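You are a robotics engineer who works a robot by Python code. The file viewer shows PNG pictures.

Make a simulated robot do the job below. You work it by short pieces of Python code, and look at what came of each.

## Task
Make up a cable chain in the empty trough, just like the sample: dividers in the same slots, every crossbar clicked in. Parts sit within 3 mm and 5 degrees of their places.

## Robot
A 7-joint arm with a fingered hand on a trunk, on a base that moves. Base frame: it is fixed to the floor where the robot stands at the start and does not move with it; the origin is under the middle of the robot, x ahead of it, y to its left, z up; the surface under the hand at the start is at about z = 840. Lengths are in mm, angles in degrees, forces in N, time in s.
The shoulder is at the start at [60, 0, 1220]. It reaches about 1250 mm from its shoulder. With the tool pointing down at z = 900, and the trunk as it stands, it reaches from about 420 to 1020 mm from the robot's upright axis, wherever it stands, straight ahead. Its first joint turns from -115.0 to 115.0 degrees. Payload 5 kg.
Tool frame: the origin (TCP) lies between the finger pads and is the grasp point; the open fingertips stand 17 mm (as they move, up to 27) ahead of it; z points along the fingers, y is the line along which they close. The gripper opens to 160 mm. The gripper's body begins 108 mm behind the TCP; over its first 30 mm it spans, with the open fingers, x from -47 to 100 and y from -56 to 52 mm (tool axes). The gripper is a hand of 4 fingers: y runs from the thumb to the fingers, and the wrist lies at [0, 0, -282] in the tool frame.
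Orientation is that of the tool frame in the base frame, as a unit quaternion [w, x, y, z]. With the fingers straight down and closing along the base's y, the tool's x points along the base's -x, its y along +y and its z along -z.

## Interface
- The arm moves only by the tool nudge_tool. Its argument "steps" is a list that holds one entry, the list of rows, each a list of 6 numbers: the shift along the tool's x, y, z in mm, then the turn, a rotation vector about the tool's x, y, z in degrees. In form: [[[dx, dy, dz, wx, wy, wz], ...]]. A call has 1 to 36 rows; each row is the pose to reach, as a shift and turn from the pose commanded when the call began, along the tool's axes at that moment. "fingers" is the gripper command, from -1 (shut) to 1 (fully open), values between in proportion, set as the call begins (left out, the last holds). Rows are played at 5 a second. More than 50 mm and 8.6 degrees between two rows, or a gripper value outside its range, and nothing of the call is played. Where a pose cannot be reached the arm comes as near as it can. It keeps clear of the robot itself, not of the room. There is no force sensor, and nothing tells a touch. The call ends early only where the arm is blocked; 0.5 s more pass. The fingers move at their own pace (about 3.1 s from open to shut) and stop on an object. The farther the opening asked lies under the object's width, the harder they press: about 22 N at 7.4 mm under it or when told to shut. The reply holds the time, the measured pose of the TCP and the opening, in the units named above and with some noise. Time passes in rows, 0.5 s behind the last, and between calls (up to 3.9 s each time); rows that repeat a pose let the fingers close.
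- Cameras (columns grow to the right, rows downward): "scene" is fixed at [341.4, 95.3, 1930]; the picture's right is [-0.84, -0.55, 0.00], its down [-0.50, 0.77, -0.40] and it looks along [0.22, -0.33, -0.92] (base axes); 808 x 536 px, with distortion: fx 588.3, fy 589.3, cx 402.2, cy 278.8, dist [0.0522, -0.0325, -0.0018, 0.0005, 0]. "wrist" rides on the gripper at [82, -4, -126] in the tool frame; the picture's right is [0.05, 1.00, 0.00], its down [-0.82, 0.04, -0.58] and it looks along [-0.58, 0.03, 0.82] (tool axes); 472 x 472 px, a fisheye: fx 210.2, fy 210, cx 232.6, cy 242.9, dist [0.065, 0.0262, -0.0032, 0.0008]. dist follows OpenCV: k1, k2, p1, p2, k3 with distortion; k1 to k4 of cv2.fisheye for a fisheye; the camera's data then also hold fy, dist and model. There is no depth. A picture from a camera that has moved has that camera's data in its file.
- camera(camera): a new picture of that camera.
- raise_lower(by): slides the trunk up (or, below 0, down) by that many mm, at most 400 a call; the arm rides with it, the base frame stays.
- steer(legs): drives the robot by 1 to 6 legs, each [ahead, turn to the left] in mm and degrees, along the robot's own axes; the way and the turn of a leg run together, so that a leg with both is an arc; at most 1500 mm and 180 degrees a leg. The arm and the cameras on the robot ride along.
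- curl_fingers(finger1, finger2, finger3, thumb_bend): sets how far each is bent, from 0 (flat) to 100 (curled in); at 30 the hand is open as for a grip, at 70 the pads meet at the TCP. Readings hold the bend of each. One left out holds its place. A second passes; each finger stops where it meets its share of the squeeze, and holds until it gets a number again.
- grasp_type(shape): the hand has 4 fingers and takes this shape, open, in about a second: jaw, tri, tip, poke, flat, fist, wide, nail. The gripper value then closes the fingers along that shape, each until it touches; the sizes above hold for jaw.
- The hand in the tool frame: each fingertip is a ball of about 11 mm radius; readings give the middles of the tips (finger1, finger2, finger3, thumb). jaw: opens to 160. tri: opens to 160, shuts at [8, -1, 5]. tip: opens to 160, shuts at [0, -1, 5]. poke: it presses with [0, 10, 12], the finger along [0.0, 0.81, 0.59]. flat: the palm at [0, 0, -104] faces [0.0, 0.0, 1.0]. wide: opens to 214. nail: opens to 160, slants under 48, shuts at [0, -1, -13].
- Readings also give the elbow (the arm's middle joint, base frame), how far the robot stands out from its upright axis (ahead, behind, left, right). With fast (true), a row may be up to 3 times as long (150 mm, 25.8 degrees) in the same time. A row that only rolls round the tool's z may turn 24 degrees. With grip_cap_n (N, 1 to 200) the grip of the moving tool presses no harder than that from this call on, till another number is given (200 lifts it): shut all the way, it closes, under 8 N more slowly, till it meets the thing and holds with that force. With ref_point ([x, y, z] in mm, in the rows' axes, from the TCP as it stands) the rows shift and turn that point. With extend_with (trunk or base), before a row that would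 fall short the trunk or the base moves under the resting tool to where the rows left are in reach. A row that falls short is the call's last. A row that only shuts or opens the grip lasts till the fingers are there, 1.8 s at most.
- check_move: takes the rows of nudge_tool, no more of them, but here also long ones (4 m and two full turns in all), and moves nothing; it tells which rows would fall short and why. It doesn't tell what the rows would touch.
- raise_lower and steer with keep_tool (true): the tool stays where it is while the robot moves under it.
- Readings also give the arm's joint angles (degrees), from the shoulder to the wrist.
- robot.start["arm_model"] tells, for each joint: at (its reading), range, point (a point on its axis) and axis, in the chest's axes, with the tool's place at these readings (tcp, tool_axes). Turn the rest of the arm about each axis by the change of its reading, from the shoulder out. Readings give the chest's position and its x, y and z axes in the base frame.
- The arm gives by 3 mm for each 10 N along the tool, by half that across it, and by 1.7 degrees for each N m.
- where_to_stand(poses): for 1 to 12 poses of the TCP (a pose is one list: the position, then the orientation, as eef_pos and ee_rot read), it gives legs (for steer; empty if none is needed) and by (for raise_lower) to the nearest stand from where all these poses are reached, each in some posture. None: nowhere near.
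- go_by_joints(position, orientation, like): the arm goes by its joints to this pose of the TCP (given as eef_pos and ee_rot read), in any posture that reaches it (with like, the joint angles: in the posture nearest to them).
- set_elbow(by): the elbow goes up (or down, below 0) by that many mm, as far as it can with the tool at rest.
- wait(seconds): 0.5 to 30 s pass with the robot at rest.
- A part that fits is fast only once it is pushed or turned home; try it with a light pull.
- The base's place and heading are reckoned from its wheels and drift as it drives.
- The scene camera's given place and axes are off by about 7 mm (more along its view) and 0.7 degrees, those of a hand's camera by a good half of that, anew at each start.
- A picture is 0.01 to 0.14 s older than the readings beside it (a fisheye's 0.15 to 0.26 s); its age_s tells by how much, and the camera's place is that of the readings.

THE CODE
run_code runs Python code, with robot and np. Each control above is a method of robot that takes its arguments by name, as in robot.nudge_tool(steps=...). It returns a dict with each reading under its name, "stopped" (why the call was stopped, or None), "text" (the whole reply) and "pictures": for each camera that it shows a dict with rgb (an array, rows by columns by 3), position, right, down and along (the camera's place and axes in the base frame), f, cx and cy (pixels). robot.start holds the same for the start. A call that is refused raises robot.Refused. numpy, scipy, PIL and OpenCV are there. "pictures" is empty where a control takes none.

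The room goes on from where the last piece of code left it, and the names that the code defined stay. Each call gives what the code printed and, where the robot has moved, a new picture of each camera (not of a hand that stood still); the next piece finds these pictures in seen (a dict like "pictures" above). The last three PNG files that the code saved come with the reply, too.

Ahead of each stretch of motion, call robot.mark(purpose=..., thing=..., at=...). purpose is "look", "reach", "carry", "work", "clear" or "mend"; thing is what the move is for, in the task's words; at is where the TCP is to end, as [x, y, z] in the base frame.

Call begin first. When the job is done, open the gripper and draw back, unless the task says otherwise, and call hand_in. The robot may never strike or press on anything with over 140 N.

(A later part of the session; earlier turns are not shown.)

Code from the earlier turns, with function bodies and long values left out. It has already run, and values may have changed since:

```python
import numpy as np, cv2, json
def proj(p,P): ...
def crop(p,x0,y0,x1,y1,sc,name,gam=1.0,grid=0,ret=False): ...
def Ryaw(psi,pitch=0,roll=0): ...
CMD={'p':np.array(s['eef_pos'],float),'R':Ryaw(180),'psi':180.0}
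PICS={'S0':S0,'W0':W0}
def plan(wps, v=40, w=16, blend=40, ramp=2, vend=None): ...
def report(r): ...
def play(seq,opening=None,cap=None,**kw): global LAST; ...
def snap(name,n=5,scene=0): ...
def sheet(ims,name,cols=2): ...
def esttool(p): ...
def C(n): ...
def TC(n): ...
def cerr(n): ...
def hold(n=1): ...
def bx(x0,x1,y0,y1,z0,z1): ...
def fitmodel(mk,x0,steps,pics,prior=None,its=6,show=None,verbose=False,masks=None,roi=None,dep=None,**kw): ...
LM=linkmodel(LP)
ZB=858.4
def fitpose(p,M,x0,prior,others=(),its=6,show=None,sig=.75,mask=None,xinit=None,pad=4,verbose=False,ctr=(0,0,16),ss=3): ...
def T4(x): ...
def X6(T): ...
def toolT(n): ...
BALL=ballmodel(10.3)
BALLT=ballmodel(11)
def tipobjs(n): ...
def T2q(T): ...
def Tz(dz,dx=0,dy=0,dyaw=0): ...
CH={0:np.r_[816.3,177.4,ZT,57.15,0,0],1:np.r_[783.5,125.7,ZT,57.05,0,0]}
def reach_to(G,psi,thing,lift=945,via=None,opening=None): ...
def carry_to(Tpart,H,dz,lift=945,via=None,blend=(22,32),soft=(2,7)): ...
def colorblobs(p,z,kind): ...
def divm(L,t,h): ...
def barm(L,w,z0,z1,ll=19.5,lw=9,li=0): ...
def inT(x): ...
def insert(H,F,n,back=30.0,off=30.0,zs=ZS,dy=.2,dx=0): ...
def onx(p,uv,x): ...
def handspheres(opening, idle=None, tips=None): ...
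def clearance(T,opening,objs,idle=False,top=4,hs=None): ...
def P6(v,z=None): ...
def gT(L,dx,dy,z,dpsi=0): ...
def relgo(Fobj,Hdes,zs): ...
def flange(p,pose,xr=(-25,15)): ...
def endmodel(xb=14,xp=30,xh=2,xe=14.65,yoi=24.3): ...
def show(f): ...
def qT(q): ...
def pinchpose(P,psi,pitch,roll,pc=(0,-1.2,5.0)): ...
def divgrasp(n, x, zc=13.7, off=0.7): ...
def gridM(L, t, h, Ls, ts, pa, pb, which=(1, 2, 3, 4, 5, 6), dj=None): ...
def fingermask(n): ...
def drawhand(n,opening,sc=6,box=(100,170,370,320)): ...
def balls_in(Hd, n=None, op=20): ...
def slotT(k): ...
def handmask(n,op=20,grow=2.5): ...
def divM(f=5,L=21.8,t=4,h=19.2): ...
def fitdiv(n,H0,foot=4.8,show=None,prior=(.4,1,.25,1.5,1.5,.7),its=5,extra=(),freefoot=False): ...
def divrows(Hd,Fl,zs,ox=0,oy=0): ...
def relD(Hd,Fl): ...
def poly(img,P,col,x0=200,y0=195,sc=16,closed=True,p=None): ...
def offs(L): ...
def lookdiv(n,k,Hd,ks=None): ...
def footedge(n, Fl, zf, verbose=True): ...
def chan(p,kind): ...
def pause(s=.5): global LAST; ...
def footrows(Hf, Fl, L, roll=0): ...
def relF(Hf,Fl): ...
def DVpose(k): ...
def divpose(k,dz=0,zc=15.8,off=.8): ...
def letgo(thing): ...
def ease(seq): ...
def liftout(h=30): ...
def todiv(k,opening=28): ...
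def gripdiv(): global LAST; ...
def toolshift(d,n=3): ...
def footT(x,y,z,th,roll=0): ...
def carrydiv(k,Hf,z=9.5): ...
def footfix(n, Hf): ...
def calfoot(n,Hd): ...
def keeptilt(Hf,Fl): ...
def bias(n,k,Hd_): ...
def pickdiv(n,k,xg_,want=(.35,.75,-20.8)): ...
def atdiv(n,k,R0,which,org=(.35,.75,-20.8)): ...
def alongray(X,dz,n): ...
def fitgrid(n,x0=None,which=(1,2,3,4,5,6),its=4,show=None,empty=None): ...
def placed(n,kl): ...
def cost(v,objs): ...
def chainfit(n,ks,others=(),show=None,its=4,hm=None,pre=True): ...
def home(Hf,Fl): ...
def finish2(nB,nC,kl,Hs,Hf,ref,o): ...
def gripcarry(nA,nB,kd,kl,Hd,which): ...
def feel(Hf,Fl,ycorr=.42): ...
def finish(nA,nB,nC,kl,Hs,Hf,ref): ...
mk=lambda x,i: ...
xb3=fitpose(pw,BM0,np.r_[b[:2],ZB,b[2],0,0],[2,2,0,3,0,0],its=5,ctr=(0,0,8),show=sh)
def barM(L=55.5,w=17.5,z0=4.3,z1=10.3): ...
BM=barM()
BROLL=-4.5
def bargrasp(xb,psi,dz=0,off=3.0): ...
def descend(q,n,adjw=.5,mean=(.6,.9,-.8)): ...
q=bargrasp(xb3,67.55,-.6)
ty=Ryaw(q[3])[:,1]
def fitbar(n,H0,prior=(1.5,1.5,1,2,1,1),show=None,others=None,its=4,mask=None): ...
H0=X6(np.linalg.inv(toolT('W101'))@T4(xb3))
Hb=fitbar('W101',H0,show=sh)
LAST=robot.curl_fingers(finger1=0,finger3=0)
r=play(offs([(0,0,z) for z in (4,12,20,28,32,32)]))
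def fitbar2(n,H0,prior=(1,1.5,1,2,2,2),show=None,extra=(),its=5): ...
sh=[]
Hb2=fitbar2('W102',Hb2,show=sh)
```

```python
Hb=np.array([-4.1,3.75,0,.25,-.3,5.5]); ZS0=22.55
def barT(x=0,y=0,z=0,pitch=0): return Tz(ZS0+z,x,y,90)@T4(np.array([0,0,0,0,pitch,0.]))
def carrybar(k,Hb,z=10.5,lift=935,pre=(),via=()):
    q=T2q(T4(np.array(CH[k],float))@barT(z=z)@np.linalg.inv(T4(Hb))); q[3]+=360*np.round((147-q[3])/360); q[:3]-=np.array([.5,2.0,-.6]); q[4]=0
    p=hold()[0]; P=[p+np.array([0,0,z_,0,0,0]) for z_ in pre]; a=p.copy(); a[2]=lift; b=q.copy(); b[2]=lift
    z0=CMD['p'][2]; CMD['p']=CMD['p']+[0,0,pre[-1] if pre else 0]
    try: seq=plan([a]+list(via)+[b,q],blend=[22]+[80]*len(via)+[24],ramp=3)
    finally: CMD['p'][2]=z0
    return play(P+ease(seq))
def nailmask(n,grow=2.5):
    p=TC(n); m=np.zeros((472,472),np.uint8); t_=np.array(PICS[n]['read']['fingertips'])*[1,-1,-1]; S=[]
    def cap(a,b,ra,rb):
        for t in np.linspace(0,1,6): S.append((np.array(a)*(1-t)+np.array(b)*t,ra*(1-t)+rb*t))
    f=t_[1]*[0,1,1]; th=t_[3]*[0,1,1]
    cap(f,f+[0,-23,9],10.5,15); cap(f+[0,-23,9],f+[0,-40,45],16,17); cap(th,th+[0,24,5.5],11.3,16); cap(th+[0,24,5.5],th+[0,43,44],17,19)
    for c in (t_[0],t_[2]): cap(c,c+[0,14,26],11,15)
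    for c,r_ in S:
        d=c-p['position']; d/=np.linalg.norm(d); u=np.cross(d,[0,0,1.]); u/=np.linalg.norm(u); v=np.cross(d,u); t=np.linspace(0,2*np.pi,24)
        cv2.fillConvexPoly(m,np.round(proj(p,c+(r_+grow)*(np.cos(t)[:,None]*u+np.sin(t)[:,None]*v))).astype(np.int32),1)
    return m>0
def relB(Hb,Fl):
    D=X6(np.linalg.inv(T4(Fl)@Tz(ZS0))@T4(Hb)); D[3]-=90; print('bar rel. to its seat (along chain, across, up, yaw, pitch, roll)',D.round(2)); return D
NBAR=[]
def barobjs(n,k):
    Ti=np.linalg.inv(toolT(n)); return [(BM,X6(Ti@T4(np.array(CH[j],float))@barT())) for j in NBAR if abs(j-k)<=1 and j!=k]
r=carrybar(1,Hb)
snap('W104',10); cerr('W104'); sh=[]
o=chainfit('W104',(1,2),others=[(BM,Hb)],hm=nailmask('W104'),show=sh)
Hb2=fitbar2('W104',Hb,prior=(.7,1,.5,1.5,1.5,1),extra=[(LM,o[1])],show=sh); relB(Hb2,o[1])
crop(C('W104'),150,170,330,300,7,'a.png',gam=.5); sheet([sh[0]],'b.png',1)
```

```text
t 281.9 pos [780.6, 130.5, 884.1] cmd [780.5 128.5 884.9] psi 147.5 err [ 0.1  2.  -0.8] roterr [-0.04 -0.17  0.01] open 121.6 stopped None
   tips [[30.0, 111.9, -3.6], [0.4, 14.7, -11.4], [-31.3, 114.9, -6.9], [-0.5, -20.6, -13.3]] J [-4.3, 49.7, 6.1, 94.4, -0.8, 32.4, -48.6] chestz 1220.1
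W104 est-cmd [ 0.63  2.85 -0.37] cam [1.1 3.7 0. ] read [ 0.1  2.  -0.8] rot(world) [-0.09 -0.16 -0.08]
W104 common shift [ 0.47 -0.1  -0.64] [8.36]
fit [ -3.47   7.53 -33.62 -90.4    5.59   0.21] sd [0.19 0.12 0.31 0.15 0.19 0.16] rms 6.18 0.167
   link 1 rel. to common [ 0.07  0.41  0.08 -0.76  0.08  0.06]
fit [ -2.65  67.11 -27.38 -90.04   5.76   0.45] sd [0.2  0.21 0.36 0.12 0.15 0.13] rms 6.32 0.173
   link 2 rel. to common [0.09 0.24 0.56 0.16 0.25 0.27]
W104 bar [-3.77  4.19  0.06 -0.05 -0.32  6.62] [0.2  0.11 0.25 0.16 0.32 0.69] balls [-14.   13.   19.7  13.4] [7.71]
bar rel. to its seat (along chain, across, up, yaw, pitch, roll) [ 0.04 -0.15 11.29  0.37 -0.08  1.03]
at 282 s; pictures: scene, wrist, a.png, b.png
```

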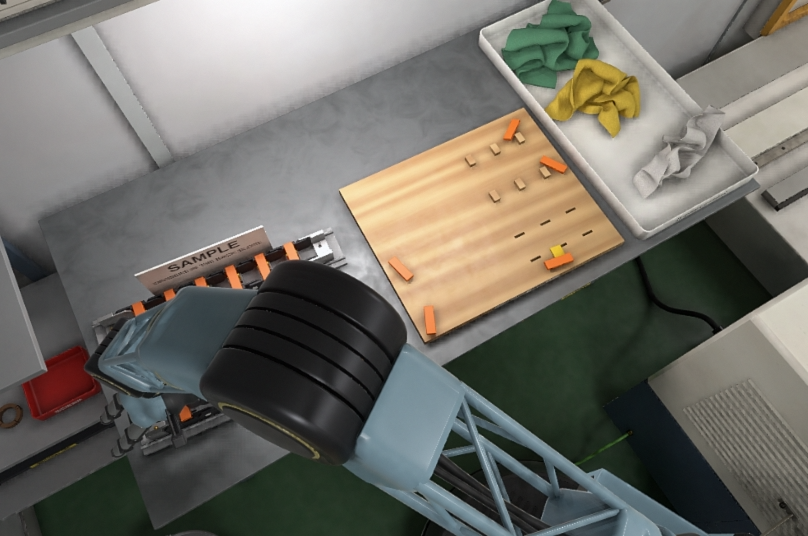

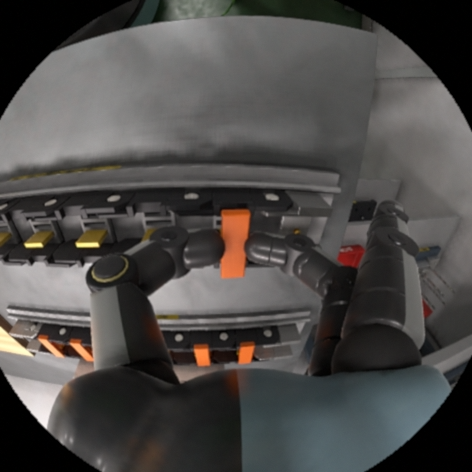

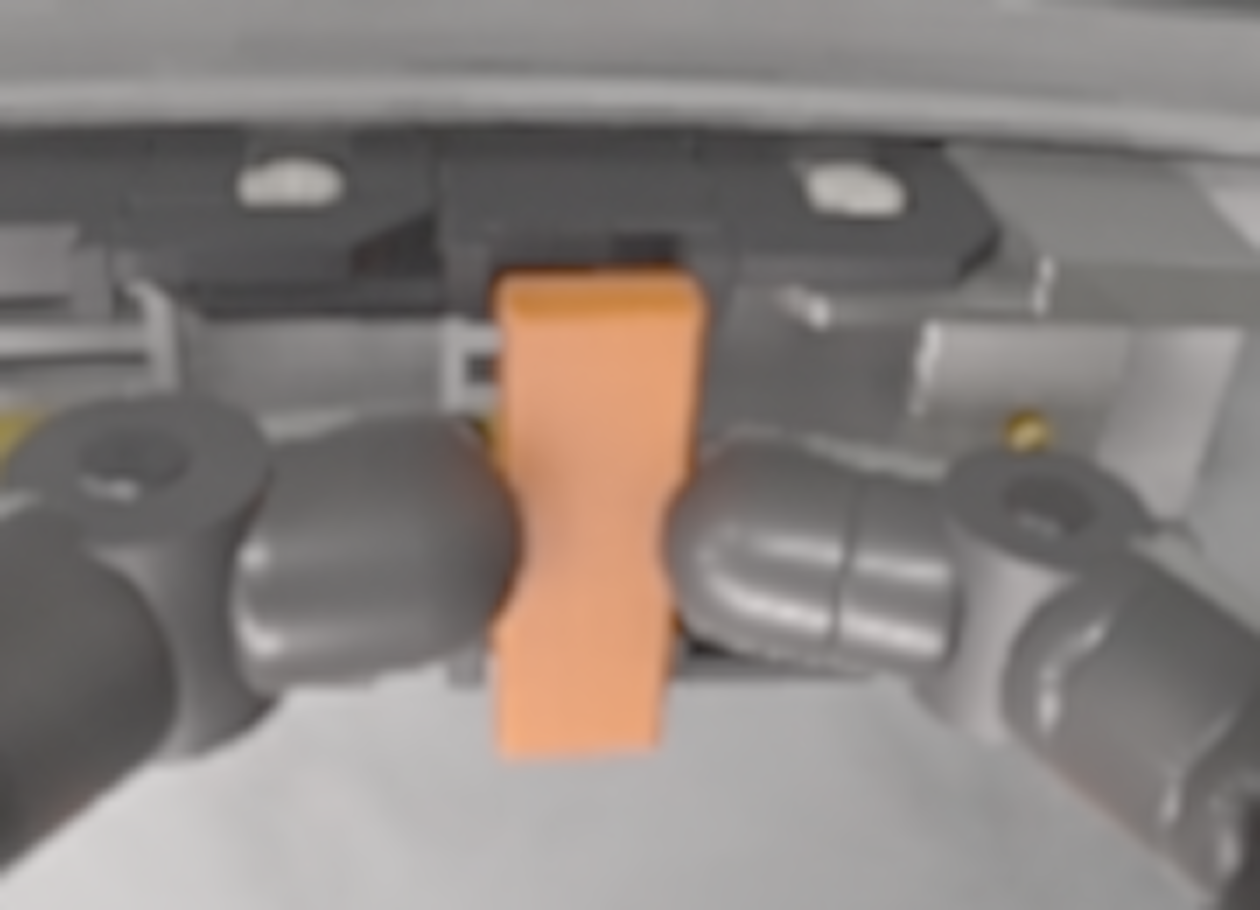

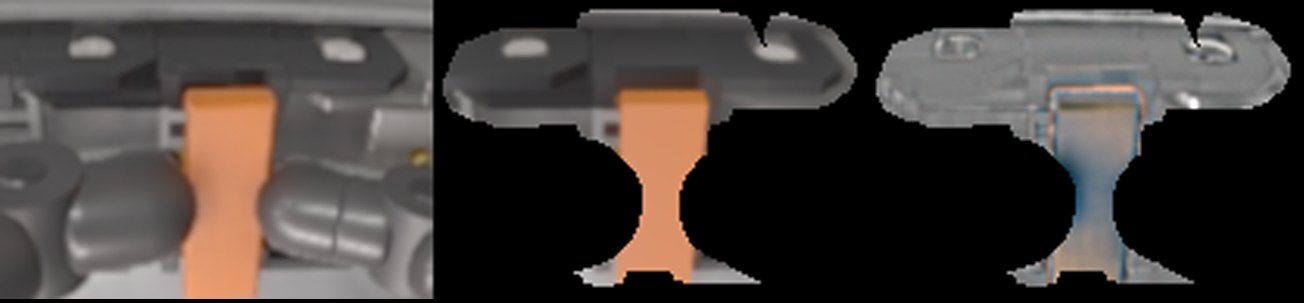

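```python
D=relB(Hb2,o[1])
r=play(offs([(-D[0],-D[1],z-D[2],-D[3]*.7) for z in (8.5,6,3.5,1,-1.5,-2,-2,-2)]))
def lookbar(n,k,Hb,its=4):
    snap(n,8); cerr(n)
    o=chainfit(n,(k,),others=[(BM,Hb)]+barobjs(n,k),hm=nailmask(n))
    H2=fitbar2(n,Hb,prior=(1,1,1,1.5,2,1.5),extra=[(LM,o[k])],its=its); D=relB(H2,o[k])
    crop(C(n),170,180,310,290,9,'a.png',gam=.5); return H2,o,D
Hb3,o,D=lookbar('W105',1,Hb2)
```

```text
bar rel. to its seat (along chain, across, up, yaw, pitch, roll) [ 0.04 -0.15 11.29  0.37 -0.08  1.03]
t 283.6 pos [781.0, 128.9, 873.4] cmd [780.3 128.5 871.6] psi 147.2 err [0.7 0.4 1.8] roterr [-0.04 -0.15 -0.25] open 121.6 stopped None
   tips [[30.0, 111.9, -3.6], [0.4, 14.7, -11.4], [-31.3, 114.9, -6.9], [-0.5, -20.6, -13.3]] J [-4.3, 50.6, 6.1, 94.3, -0.9, 31.6, -48.6] chestz 1219.4
W105 est-cmd [1.02 1.76 1.64] cam [1.4 3.1 1.5] read [0.7 0.4 1.8] rot(world) [-0.03 -0.16  0.16]
W105 common shift [-1.22  0.31 -1.06] [8.72]
fit [ -3.83   5.92 -22.22 -90.23   5.42   0.45] sd [0.17 0.11 0.2  0.13 0.17 0.16] rms 6.86 0.187
   link 1 rel. to common [ 0.23  1.03  0.75 -0.6  -0.15  0.32]
W105 bar [-4.77  4.15  0.64 -0.15 -0.4   6.35] [0.23 0.14 0.27 0.15 0.34 0.77] balls [-13.9  13.1  19.8  14.1] [7.01]
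bar rel. to its seat (along chain, across, up, yaw, pitch, roll) [-0.4  -0.75  0.38  0.11  0.05  0.94]
at 284 s; pictures: scene, wrist, a.png
```

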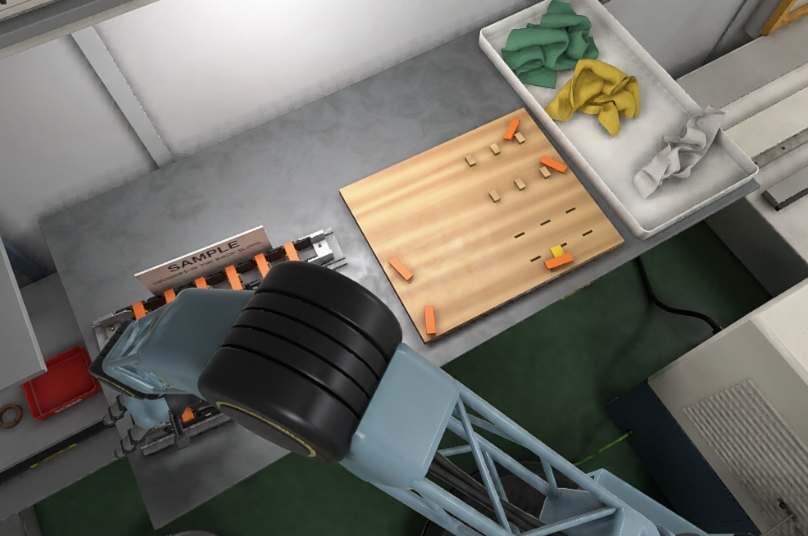

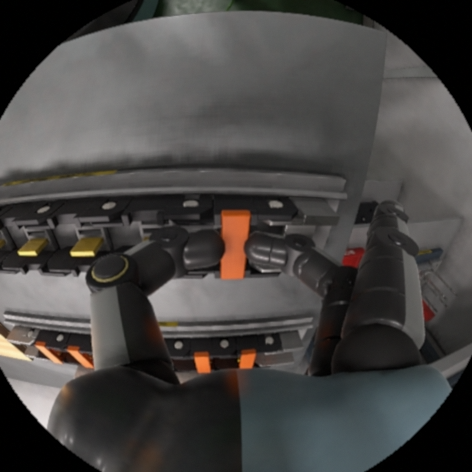

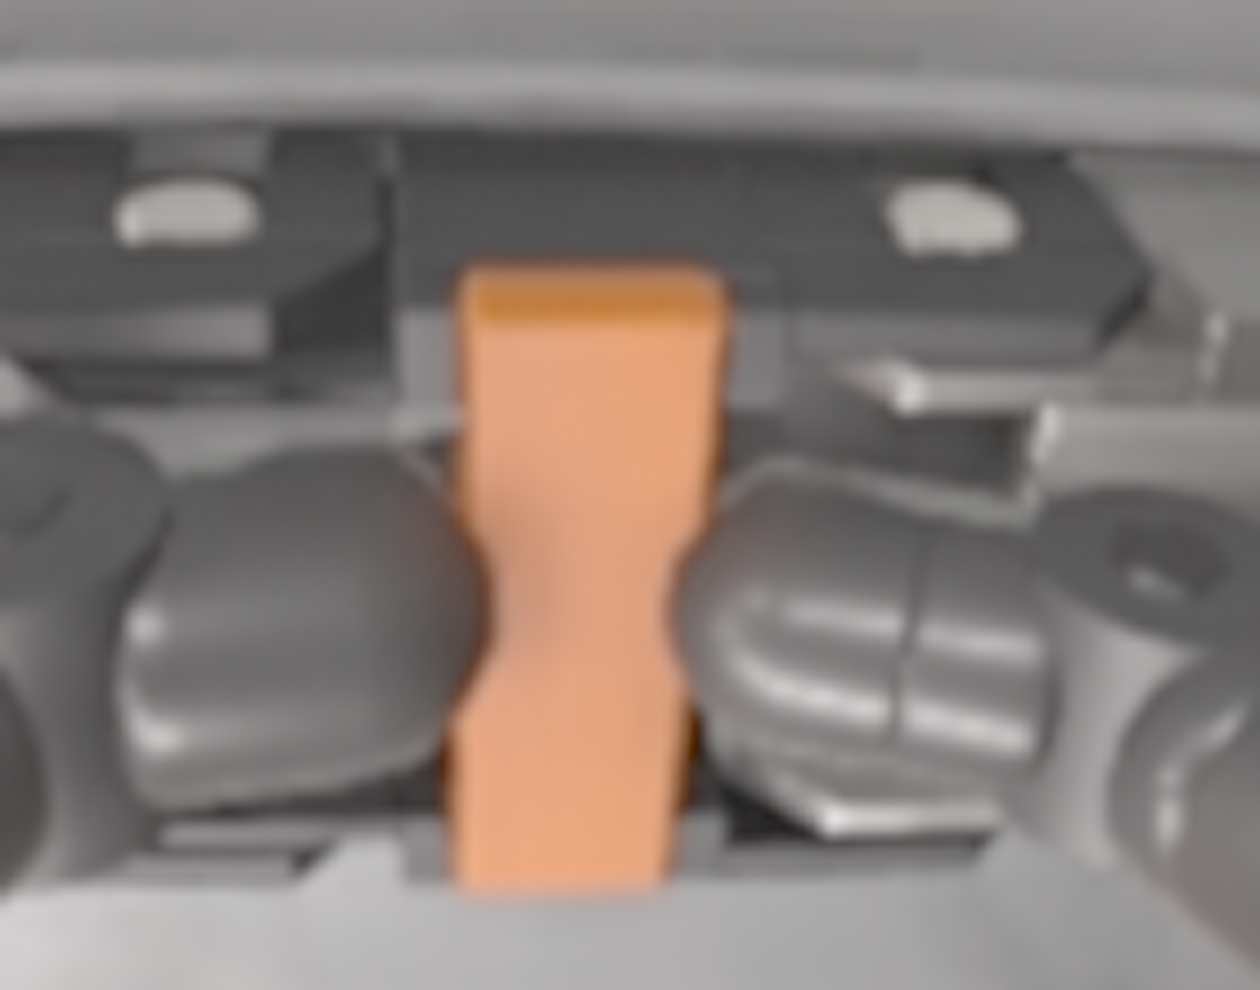

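```python
robot.mark(purpose='work',thing='crossbar',at=[780,129,872])
r=play(offs([(0,.3,z) for z in (-2,-4,-5,-5,-5)]))
Hb4,o,D=lookbar('W106',1,Hb3)
```

```text
t 284.7 pos [779.8, 128.9, 872.0] cmd [780.1 128.7 866.6] psi 147.2 err [-0.3  0.2  5.4] roterr [-0.07 -0.26 -0.26] open 123.7 stopped None
   tips [[30.0, 113.9, -5.7], [-0.2, 15.0, -12.9], [-30.6, 116.9, -7.8], [0.1, -21.2, -15.3]] J [-4.4, 50.8, 6.0, 94.2, -1.0, 31.3, -48.6] chestz 1219.4
W106 est-cmd [0.44 0.95 5.13] cam [1.1 1.7 4.8] read [-0.3  0.2  5.4] rot(world) [-0.05 -0.24  0.18]
W106 common shift [-0.82  1.25 -0.29] [9.14]
fit [ -4.07   5.85 -20.4  -90.18   5.48   0.48] sd [0.17 0.1  0.2  0.13 0.16 0.15] rms 7.14 0.195
   link 1 rel. to common [ 0.16  0.72  0.38 -0.54 -0.11  0.26]
W106 bar [-5.13  3.79  2.32  0.15 -0.41  6.48] [0.21 0.13 0.24 0.16 0.33 0.78] balls [-14.4  14.5  20.   15.8] [6.55]
bar rel. to its seat (along chain, across, up, yaw, pitch, roll) [-0.12 -0.86  0.26  0.37  0.1   1.01]
at 285 s; pictures: scene, wrist, a.png
```

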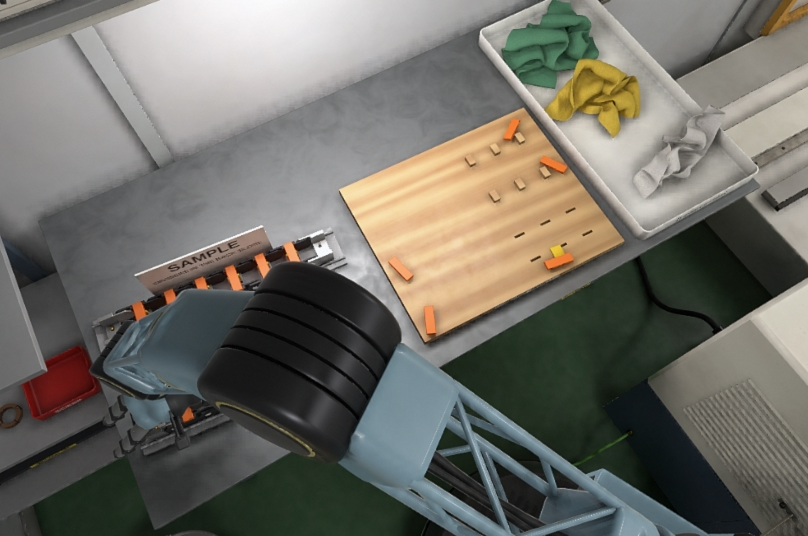

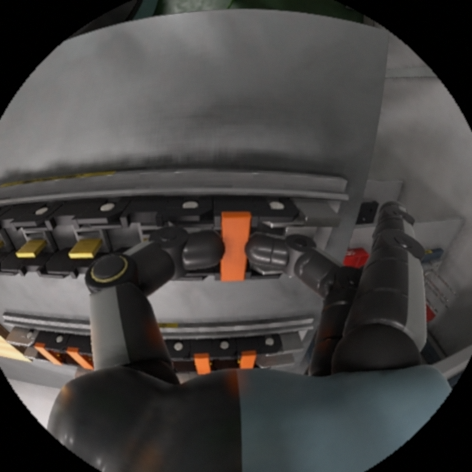

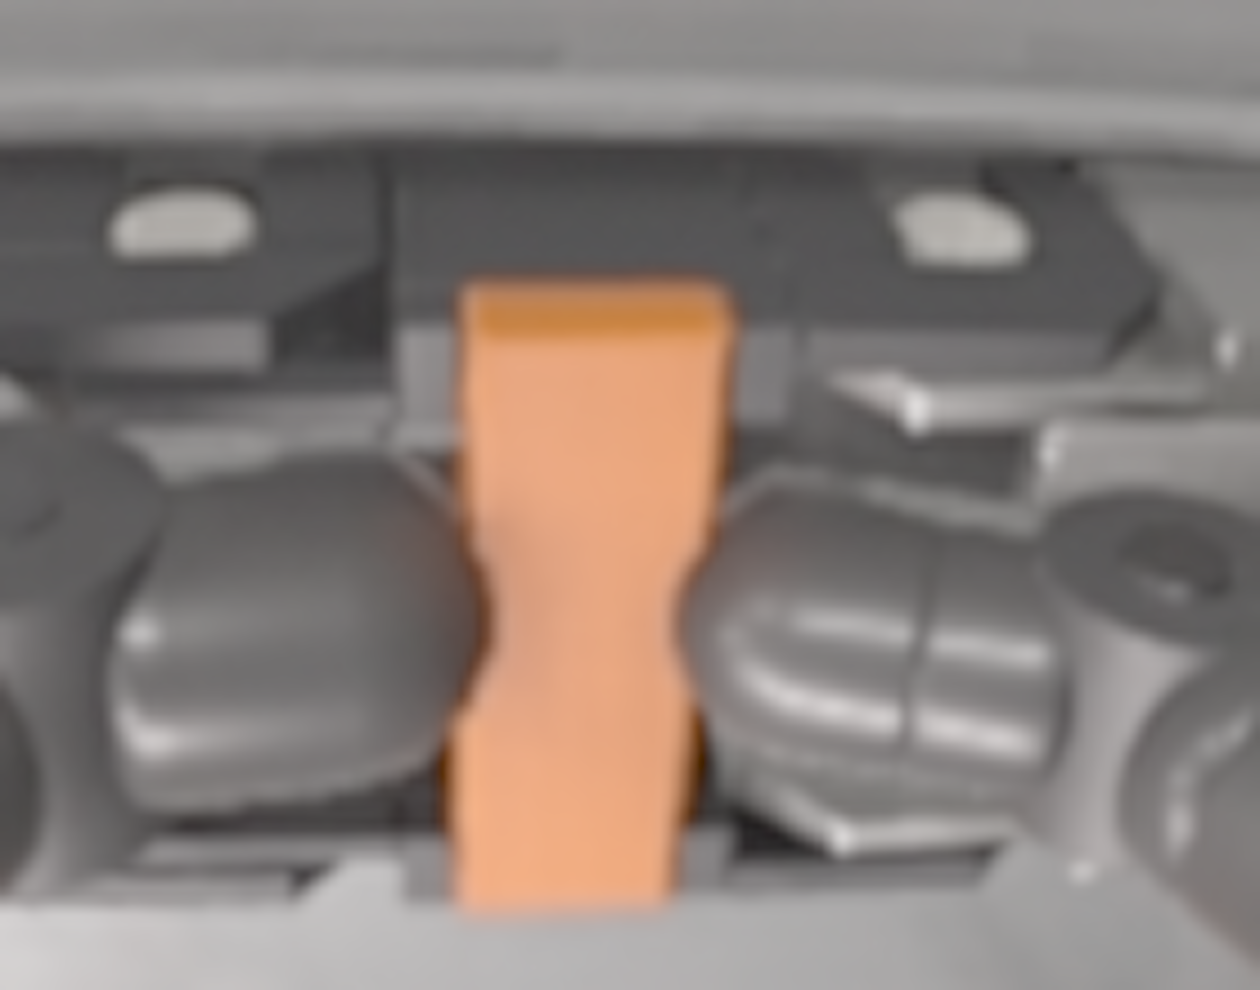

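```python
r=play(offs([(0,0,z) for z in (4,7.5,10,10.3,10.3,10.3)]))
Hb5,o,D=lookbar('W107',1,Hb3)
crop(C('W107'),100,160,360,300,5,'b.png',gam=.5)
```

```text
t 286.0 pos [781.7, 129.9, 876.1] cmd [780.1 128.7 876.9] psi 147.2 err [ 1.6  1.2 -0.8] roterr [-0.04 -0.15 -0.25] open 128.9 stopped None
   tips [[29.7, 119.2, -8.4], [0.0, 15.1, -11.7], [-30.4, 116.1, -8.3], [0.1, -22.3, -13.4]] J [-4.3, 50.4, 6.1, 94.3, -1.0, 31.7, -48.6] chestz 1219.3
W107 est-cmd [ 1.25  2.52 -0.98] cam [ 0.9  3.8 -1.2] read [ 1.6  1.2 -0.8] rot(world) [-0.01 -0.16  0.22]
W107 common shift [-0.68 -0.62  0.07] [8.79]
fit [ -4.23   6.28 -24.08 -90.38   5.53   0.33] sd [0.18 0.11 0.23 0.14 0.17 0.16] rms 6.99 0.193
   link 1 rel. to common [ 0.02  0.6   0.32 -0.7  -0.05  0.23]
W107 bar [-4.65  4.34 -0.52 -0.15 -0.39  6.9 ] [0.26 0.13 0.34 0.15 0.31 0.78] balls [-14.2  12.9  20.6  14.3] [7.57]
bar rel. to its seat (along chain, across, up, yaw, pitch, roll) [-0.33 -0.27  1.08  0.26 -0.03  1.37]
at 286 s; pictures: scene, wrist, a.png, b.png
```

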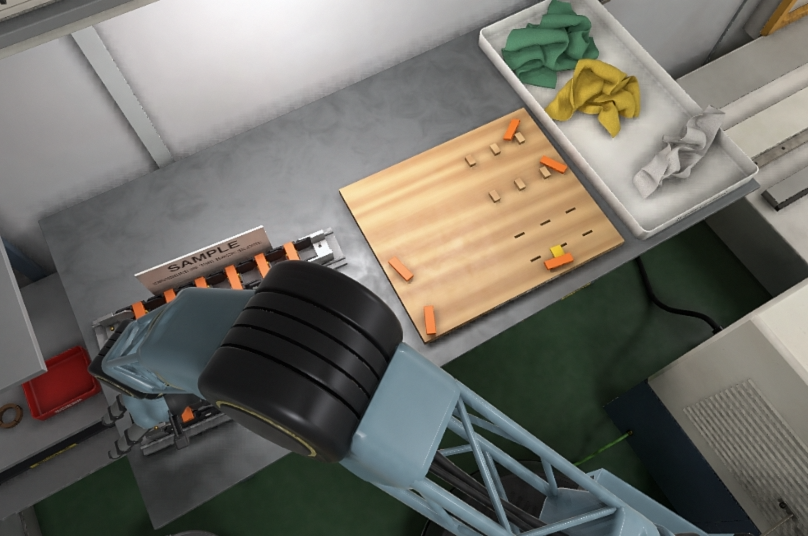

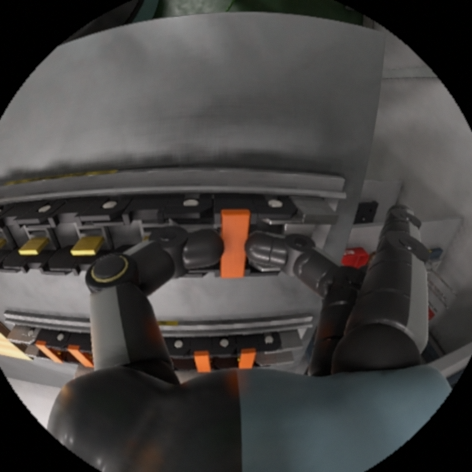

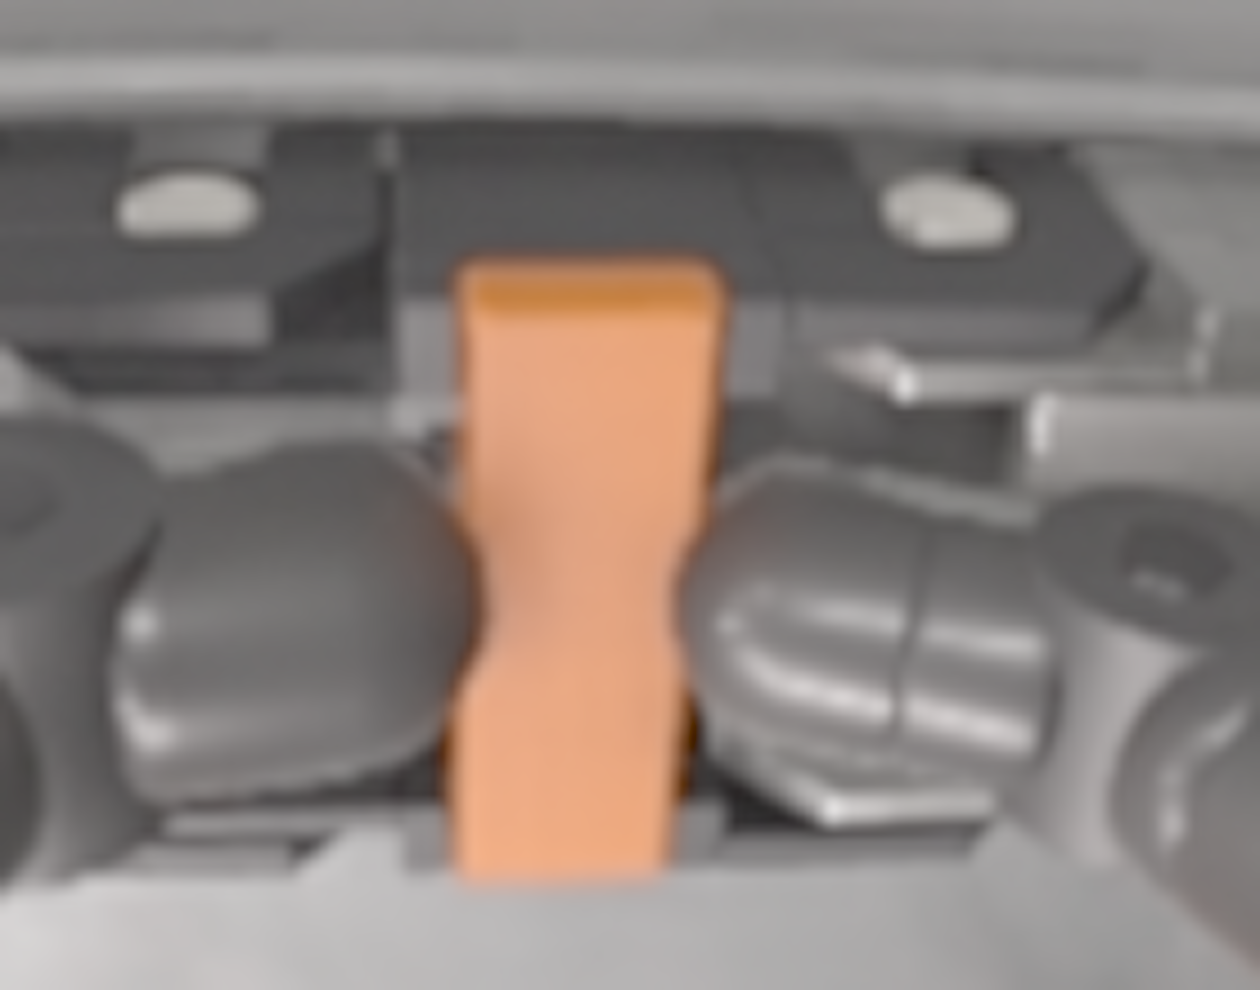

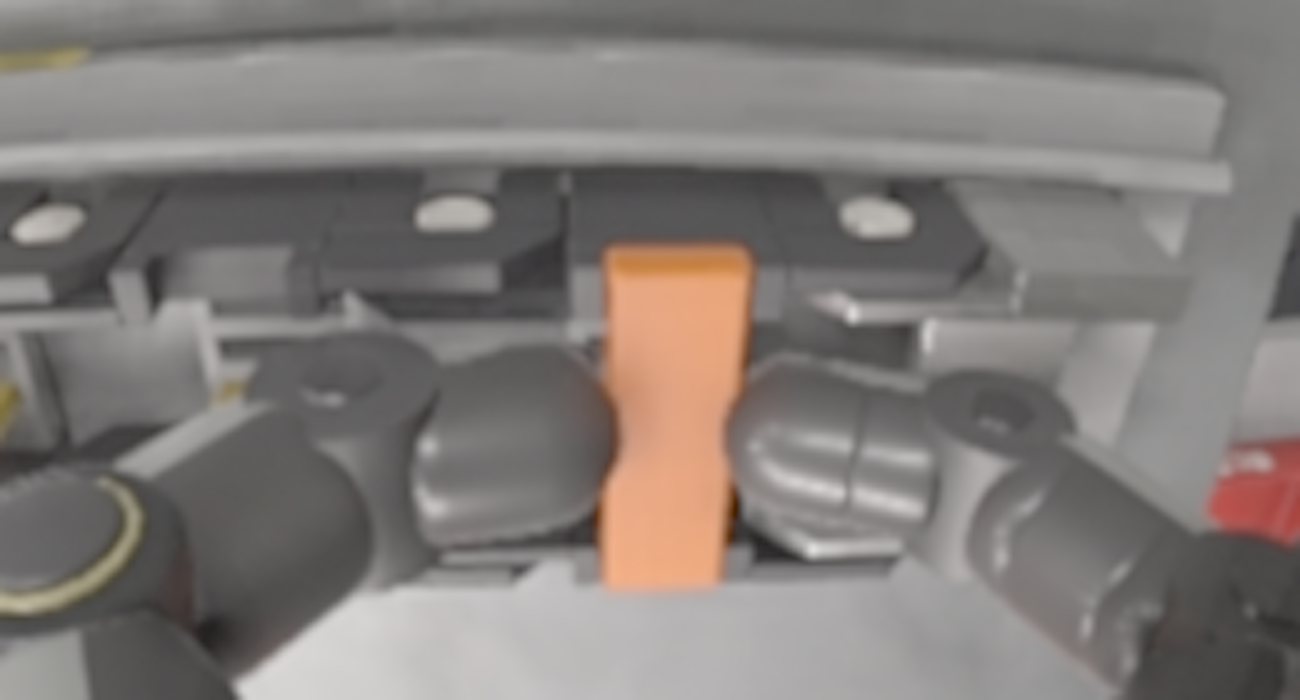

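```python
r=play(offs([(0,0,z) for z in (2.5,4,4,4)]))
Hb6,o,D=lookbar('W108',1,Hb5)
sheet([crop(C(n),100,160,360,300,5,None,gam=.5,ret=True) for n in ('W107','W108')],'b.png',1)
```

```text
t 286.9 pos [780.1, 129.1, 879.2] cmd [780.1 128.7 880.9] psi 147.2 err [ 0.   0.4 -1.7] roterr [-0.04 -0.15 -0.25] open 129.9 stopped None
   tips [[30.1, 119.8, -10.3], [0.0, 15.1, -11.7], [-30.4, 116.1, -8.3], [0.1, -22.3, -13.4]] J [-4.2, 50.0, 6.2, 94.4, -1.0, 32.0, -48.6] chestz 1219.3
W108 est-cmd [ 0.68  0.49 -1.22] cam [ 1.3  0.6 -0.7] read [ 0.   0.4 -1.7] rot(world) [-0.04 -0.19  0.17]
W108 common shift [-1.49  1.03  2.13] [9.35]
fit [ -4.16   6.05 -24.64 -90.5    5.31   0.35] sd [0.16 0.1  0.2  0.13 0.16 0.15] rms 6.78 0.177
   link 1 rel. to common [ 0.11  0.83  1.65 -0.87 -0.27  0.22]
W108 bar [-4.54  4.4  -0.98 -0.15 -0.48  7.11] [0.29 0.14 0.36 0.14 0.36 0.85] balls [-14.2  12.8  20.5  13.9] [8.36]
bar rel. to its seat (along chain, across, up, yaw, pitch, roll) [-0.54 -0.22  1.17  0.4  -0.09  1.8 ]
at 287 s; pictures: scene, wrist, a.png, b.png
```

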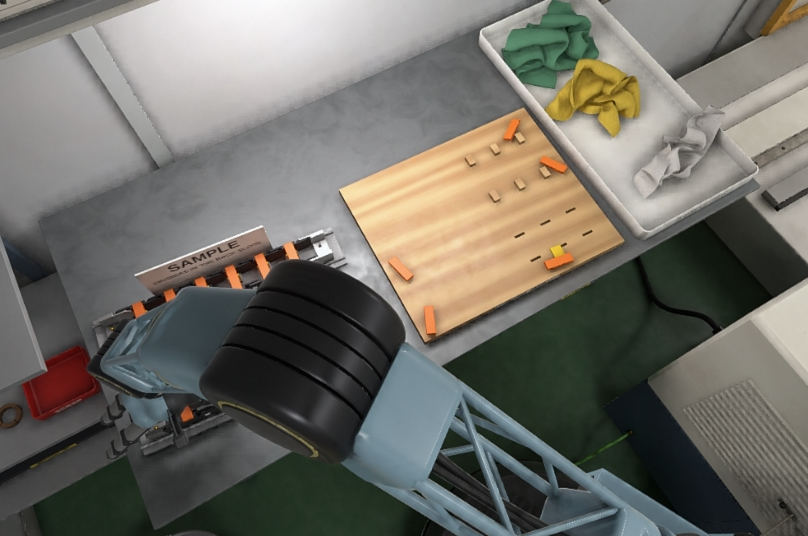

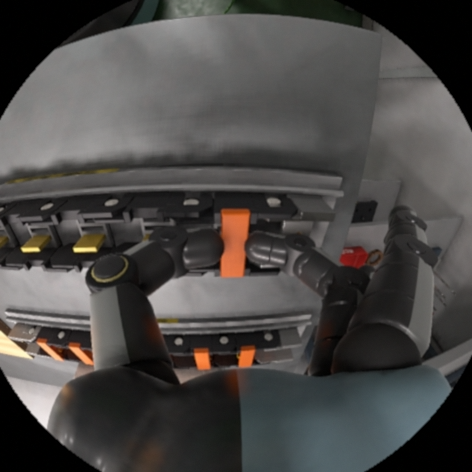

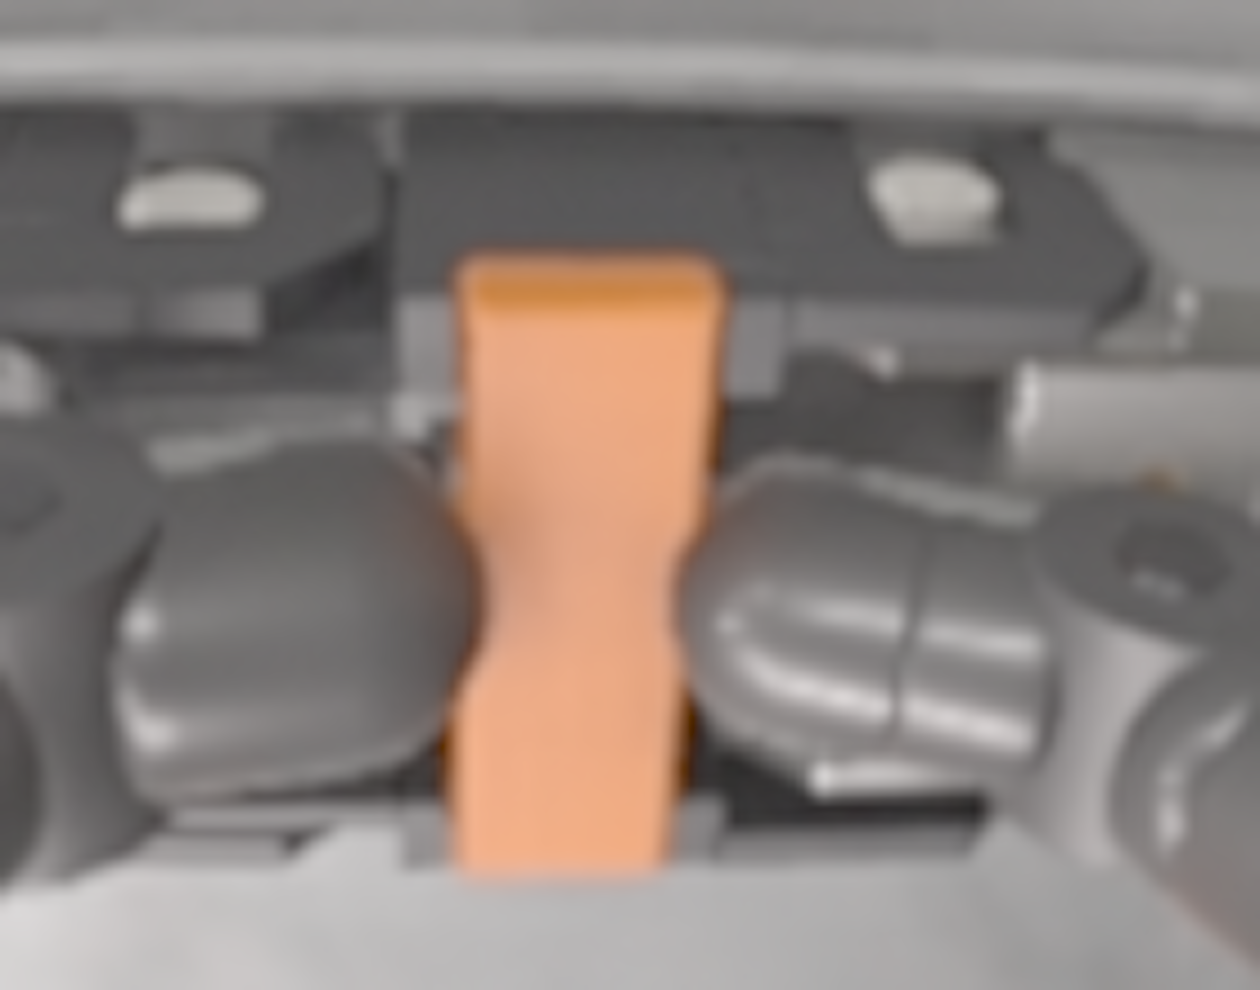

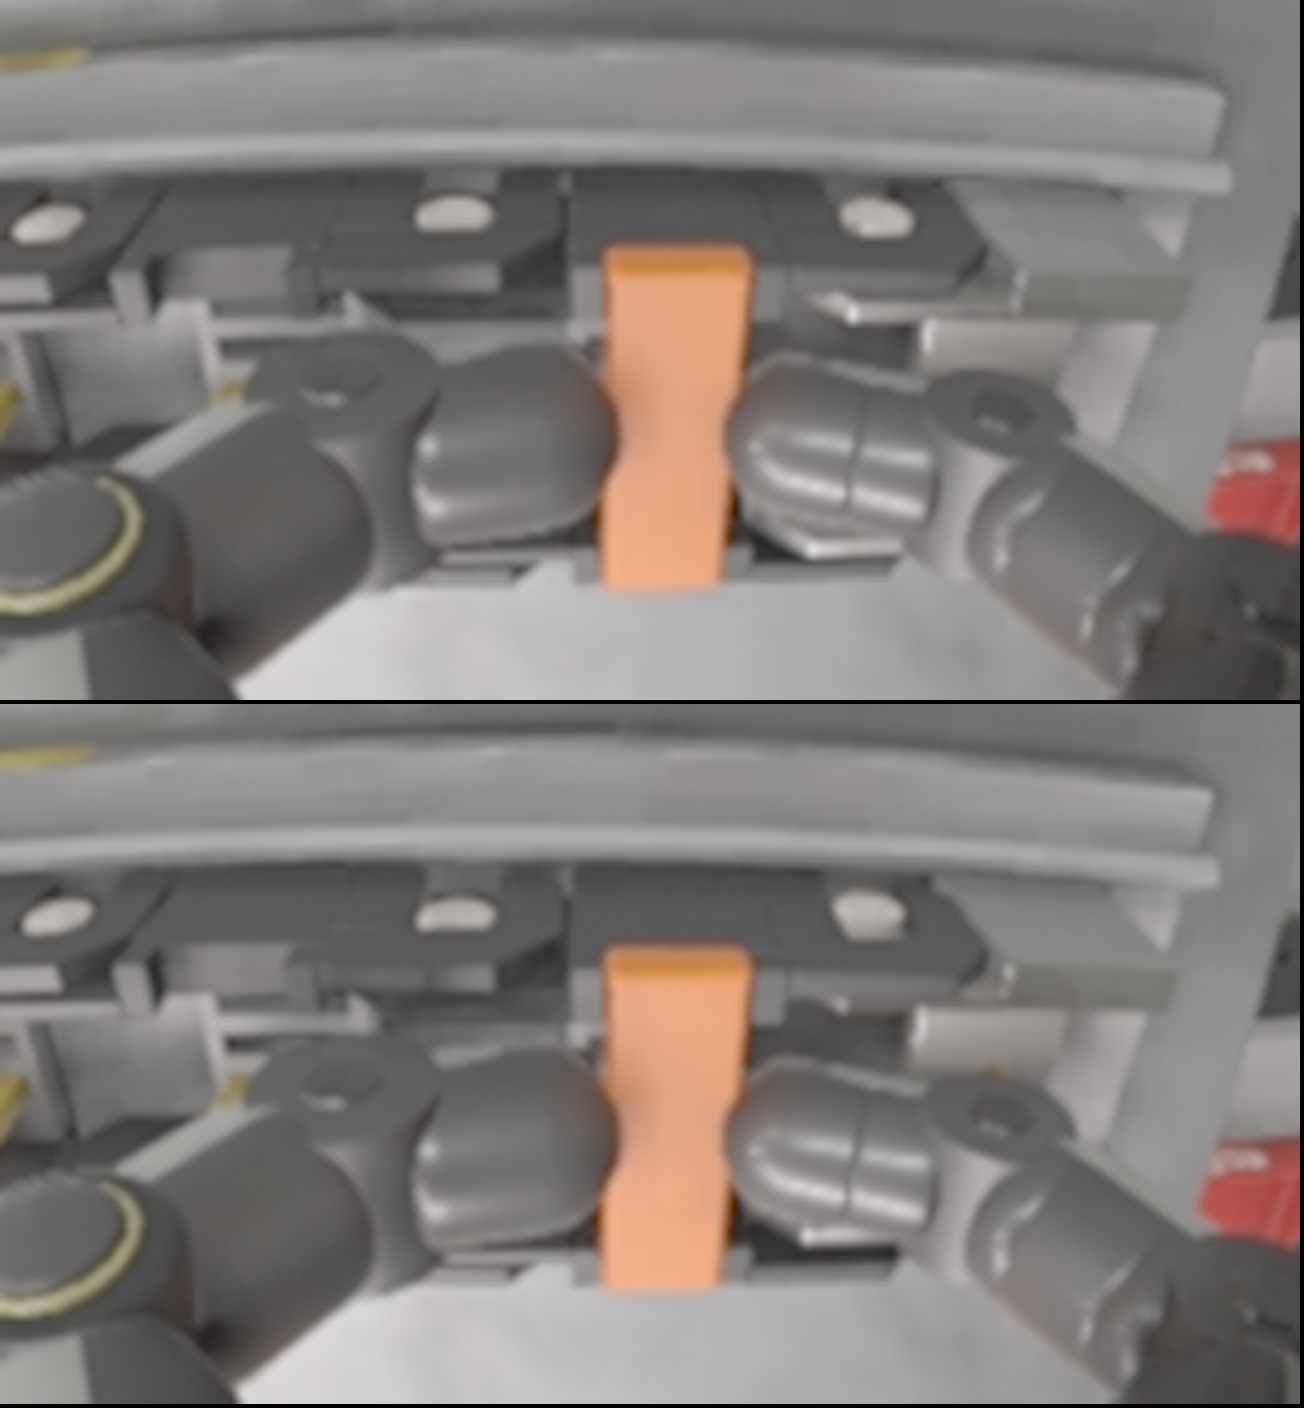

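```python
r=play(offs([(0,0,z) for z in (-3,-6,-7.5)]))
p=hold()[0]; robot.mark(purpose='clear',thing='crossbar',at=[round(p[0]),round(p[1]),905])
r=play(offs([(0,0,z) for z in (.6,1.5,5,16,32)]),opening=28); print(r['bend'],r['shape'])
snap('W109',8); NBAR.append(1)
crop(C('W109'),100,140,360,300,5,'a.png',gam=.5)
```

```text
t 287.8 pos [781.7, 128.9, 875.0] cmd [780.1 128.7 873.4] psi 147.2 err [1.6 0.2 1.6] roterr [-0.04 -0.15 -0.25] open 129.6 stopped None
   tips [[30.1, 119.8, -10.3], [0.2, 13.9, -12.2], [-30.4, 116.1, -8.3], [-0.1, -21.3, -13.7]] J [-4.3, 50.5, 6.1, 94.3, -1.0, 31.7, -48.5] chestz 1219.4
t 290.3 pos [780.7, 128.3, 905.2] cmd [780.1 128.7 905.4] psi 147.2 err [ 0.6 -0.4 -0.2] roterr [-0.04 -0.15 -0.25] open 28.9 stopped None
   tips [[30.1, 123.8, -15.5], [-0.5, 25.7, -11.9], [-29.9, 119.8, -10.8], [-0.2, -27.0, -14.5]] J [-3.9, 47.9, 6.4, 94.8, -1.0, 33.8, -48.4] chestz 1219.3
[2.0, 68.0, 4.0, 53.0] nail
at 290 s; pictures: scene, wrist, a.png
```

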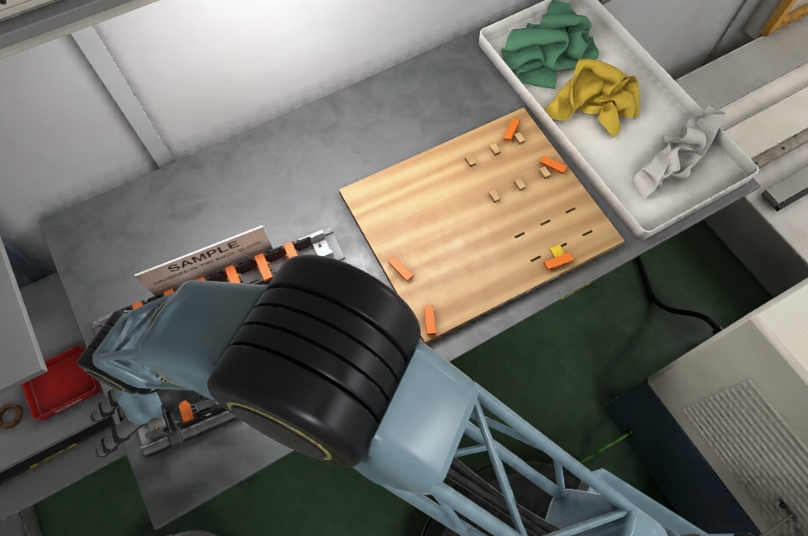

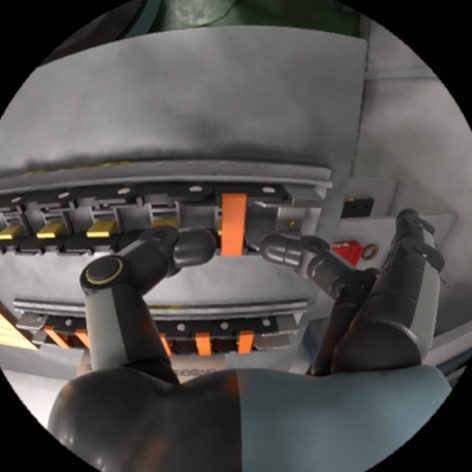

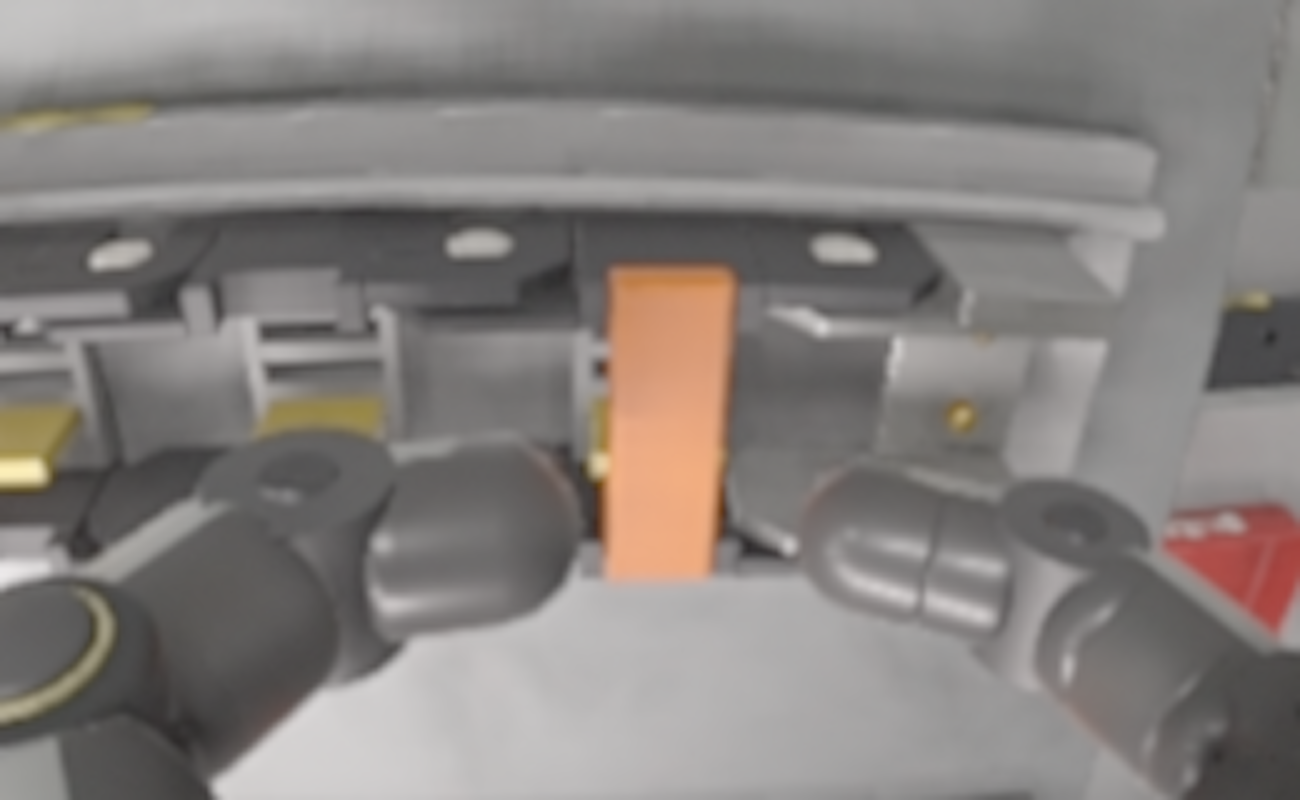

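```python
n='W109'; Ti=np.linalg.inv(toolT(n)); hm=nailmask(n); sh=[]
Hb0=X6(Ti@T4(np.array(CH[1],float))@barT())
o=chainfit(n,(1,2,0),others=[(BM,Hb0)],hm=hm)
Hb0=X6(T4(o[1])@barT())
Hx=fitpose(TC(n),BM,Hb0,[1,1,1,1,1,1],others=[(LM,o[1])],its=4,ctr=(0,0,8),mask=hm); relB(Hx,o[1])
print('link 2 in link 1',X6(np.linalg.inv(T4(o[1]))@T4(o[2])).round(2),'bracket',X6(np.linalg.inv(T4(o[1]))@T4(o[0])).round(2))
sheet([crop(C('W108'),165,328,275,380,12,None,gam=.5,ret=True),crop(C('W98'),215,310,325,362,12,None,gam=.5,ret=True)],'a.png',1)
```

```text
W109 common shift [-1.87 -0.47  1.97] [8.97]
fit [ -4.08   7.3  -51.12 -90.17   5.87   0.31] sd [0.2  0.08 0.35 0.12 0.16 0.16] rms 7.87 0.221
   link 1 rel. to common [ 0.38  1.03  0.87 -0.52  0.28  0.13]
fit [ -3.9   67.38 -45.5  -89.8    5.73   0.43] sd [0.2  0.19 0.4  0.13 0.15 0.13] rms 6.52 0.183
   link 2 rel. to common [-0.05  0.21  0.62  0.4   0.14  0.21]
fit [ -4.61 -54.97 -58.08 -90.24   5.67   0.33] sd [0.22 0.17 0.39 0.2  0.18 0.17] rms 7.52 0.195
   link 0 rel. to common [0.72 0.86 0.01 0.   0.08 0.16]
fit [ -4.8    4.99 -29.22   0.65  -0.71   6.35] sd [0.43 0.14 0.63 0.22 0.58 0.88] rms 7.99 0.208
bar rel. to its seat (along chain, across, up, yaw, pitch, roll) [ 0.06 -0.59 -0.52  0.89 -0.31  0.49]
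link 2 in link 1 [-60.33  -0.    -0.55   0.37  -0.14   0.08] bracket [62.66 -0.35 -0.56 -0.07 -0.2   0.03]
at 290 s; pictures: a.png
```

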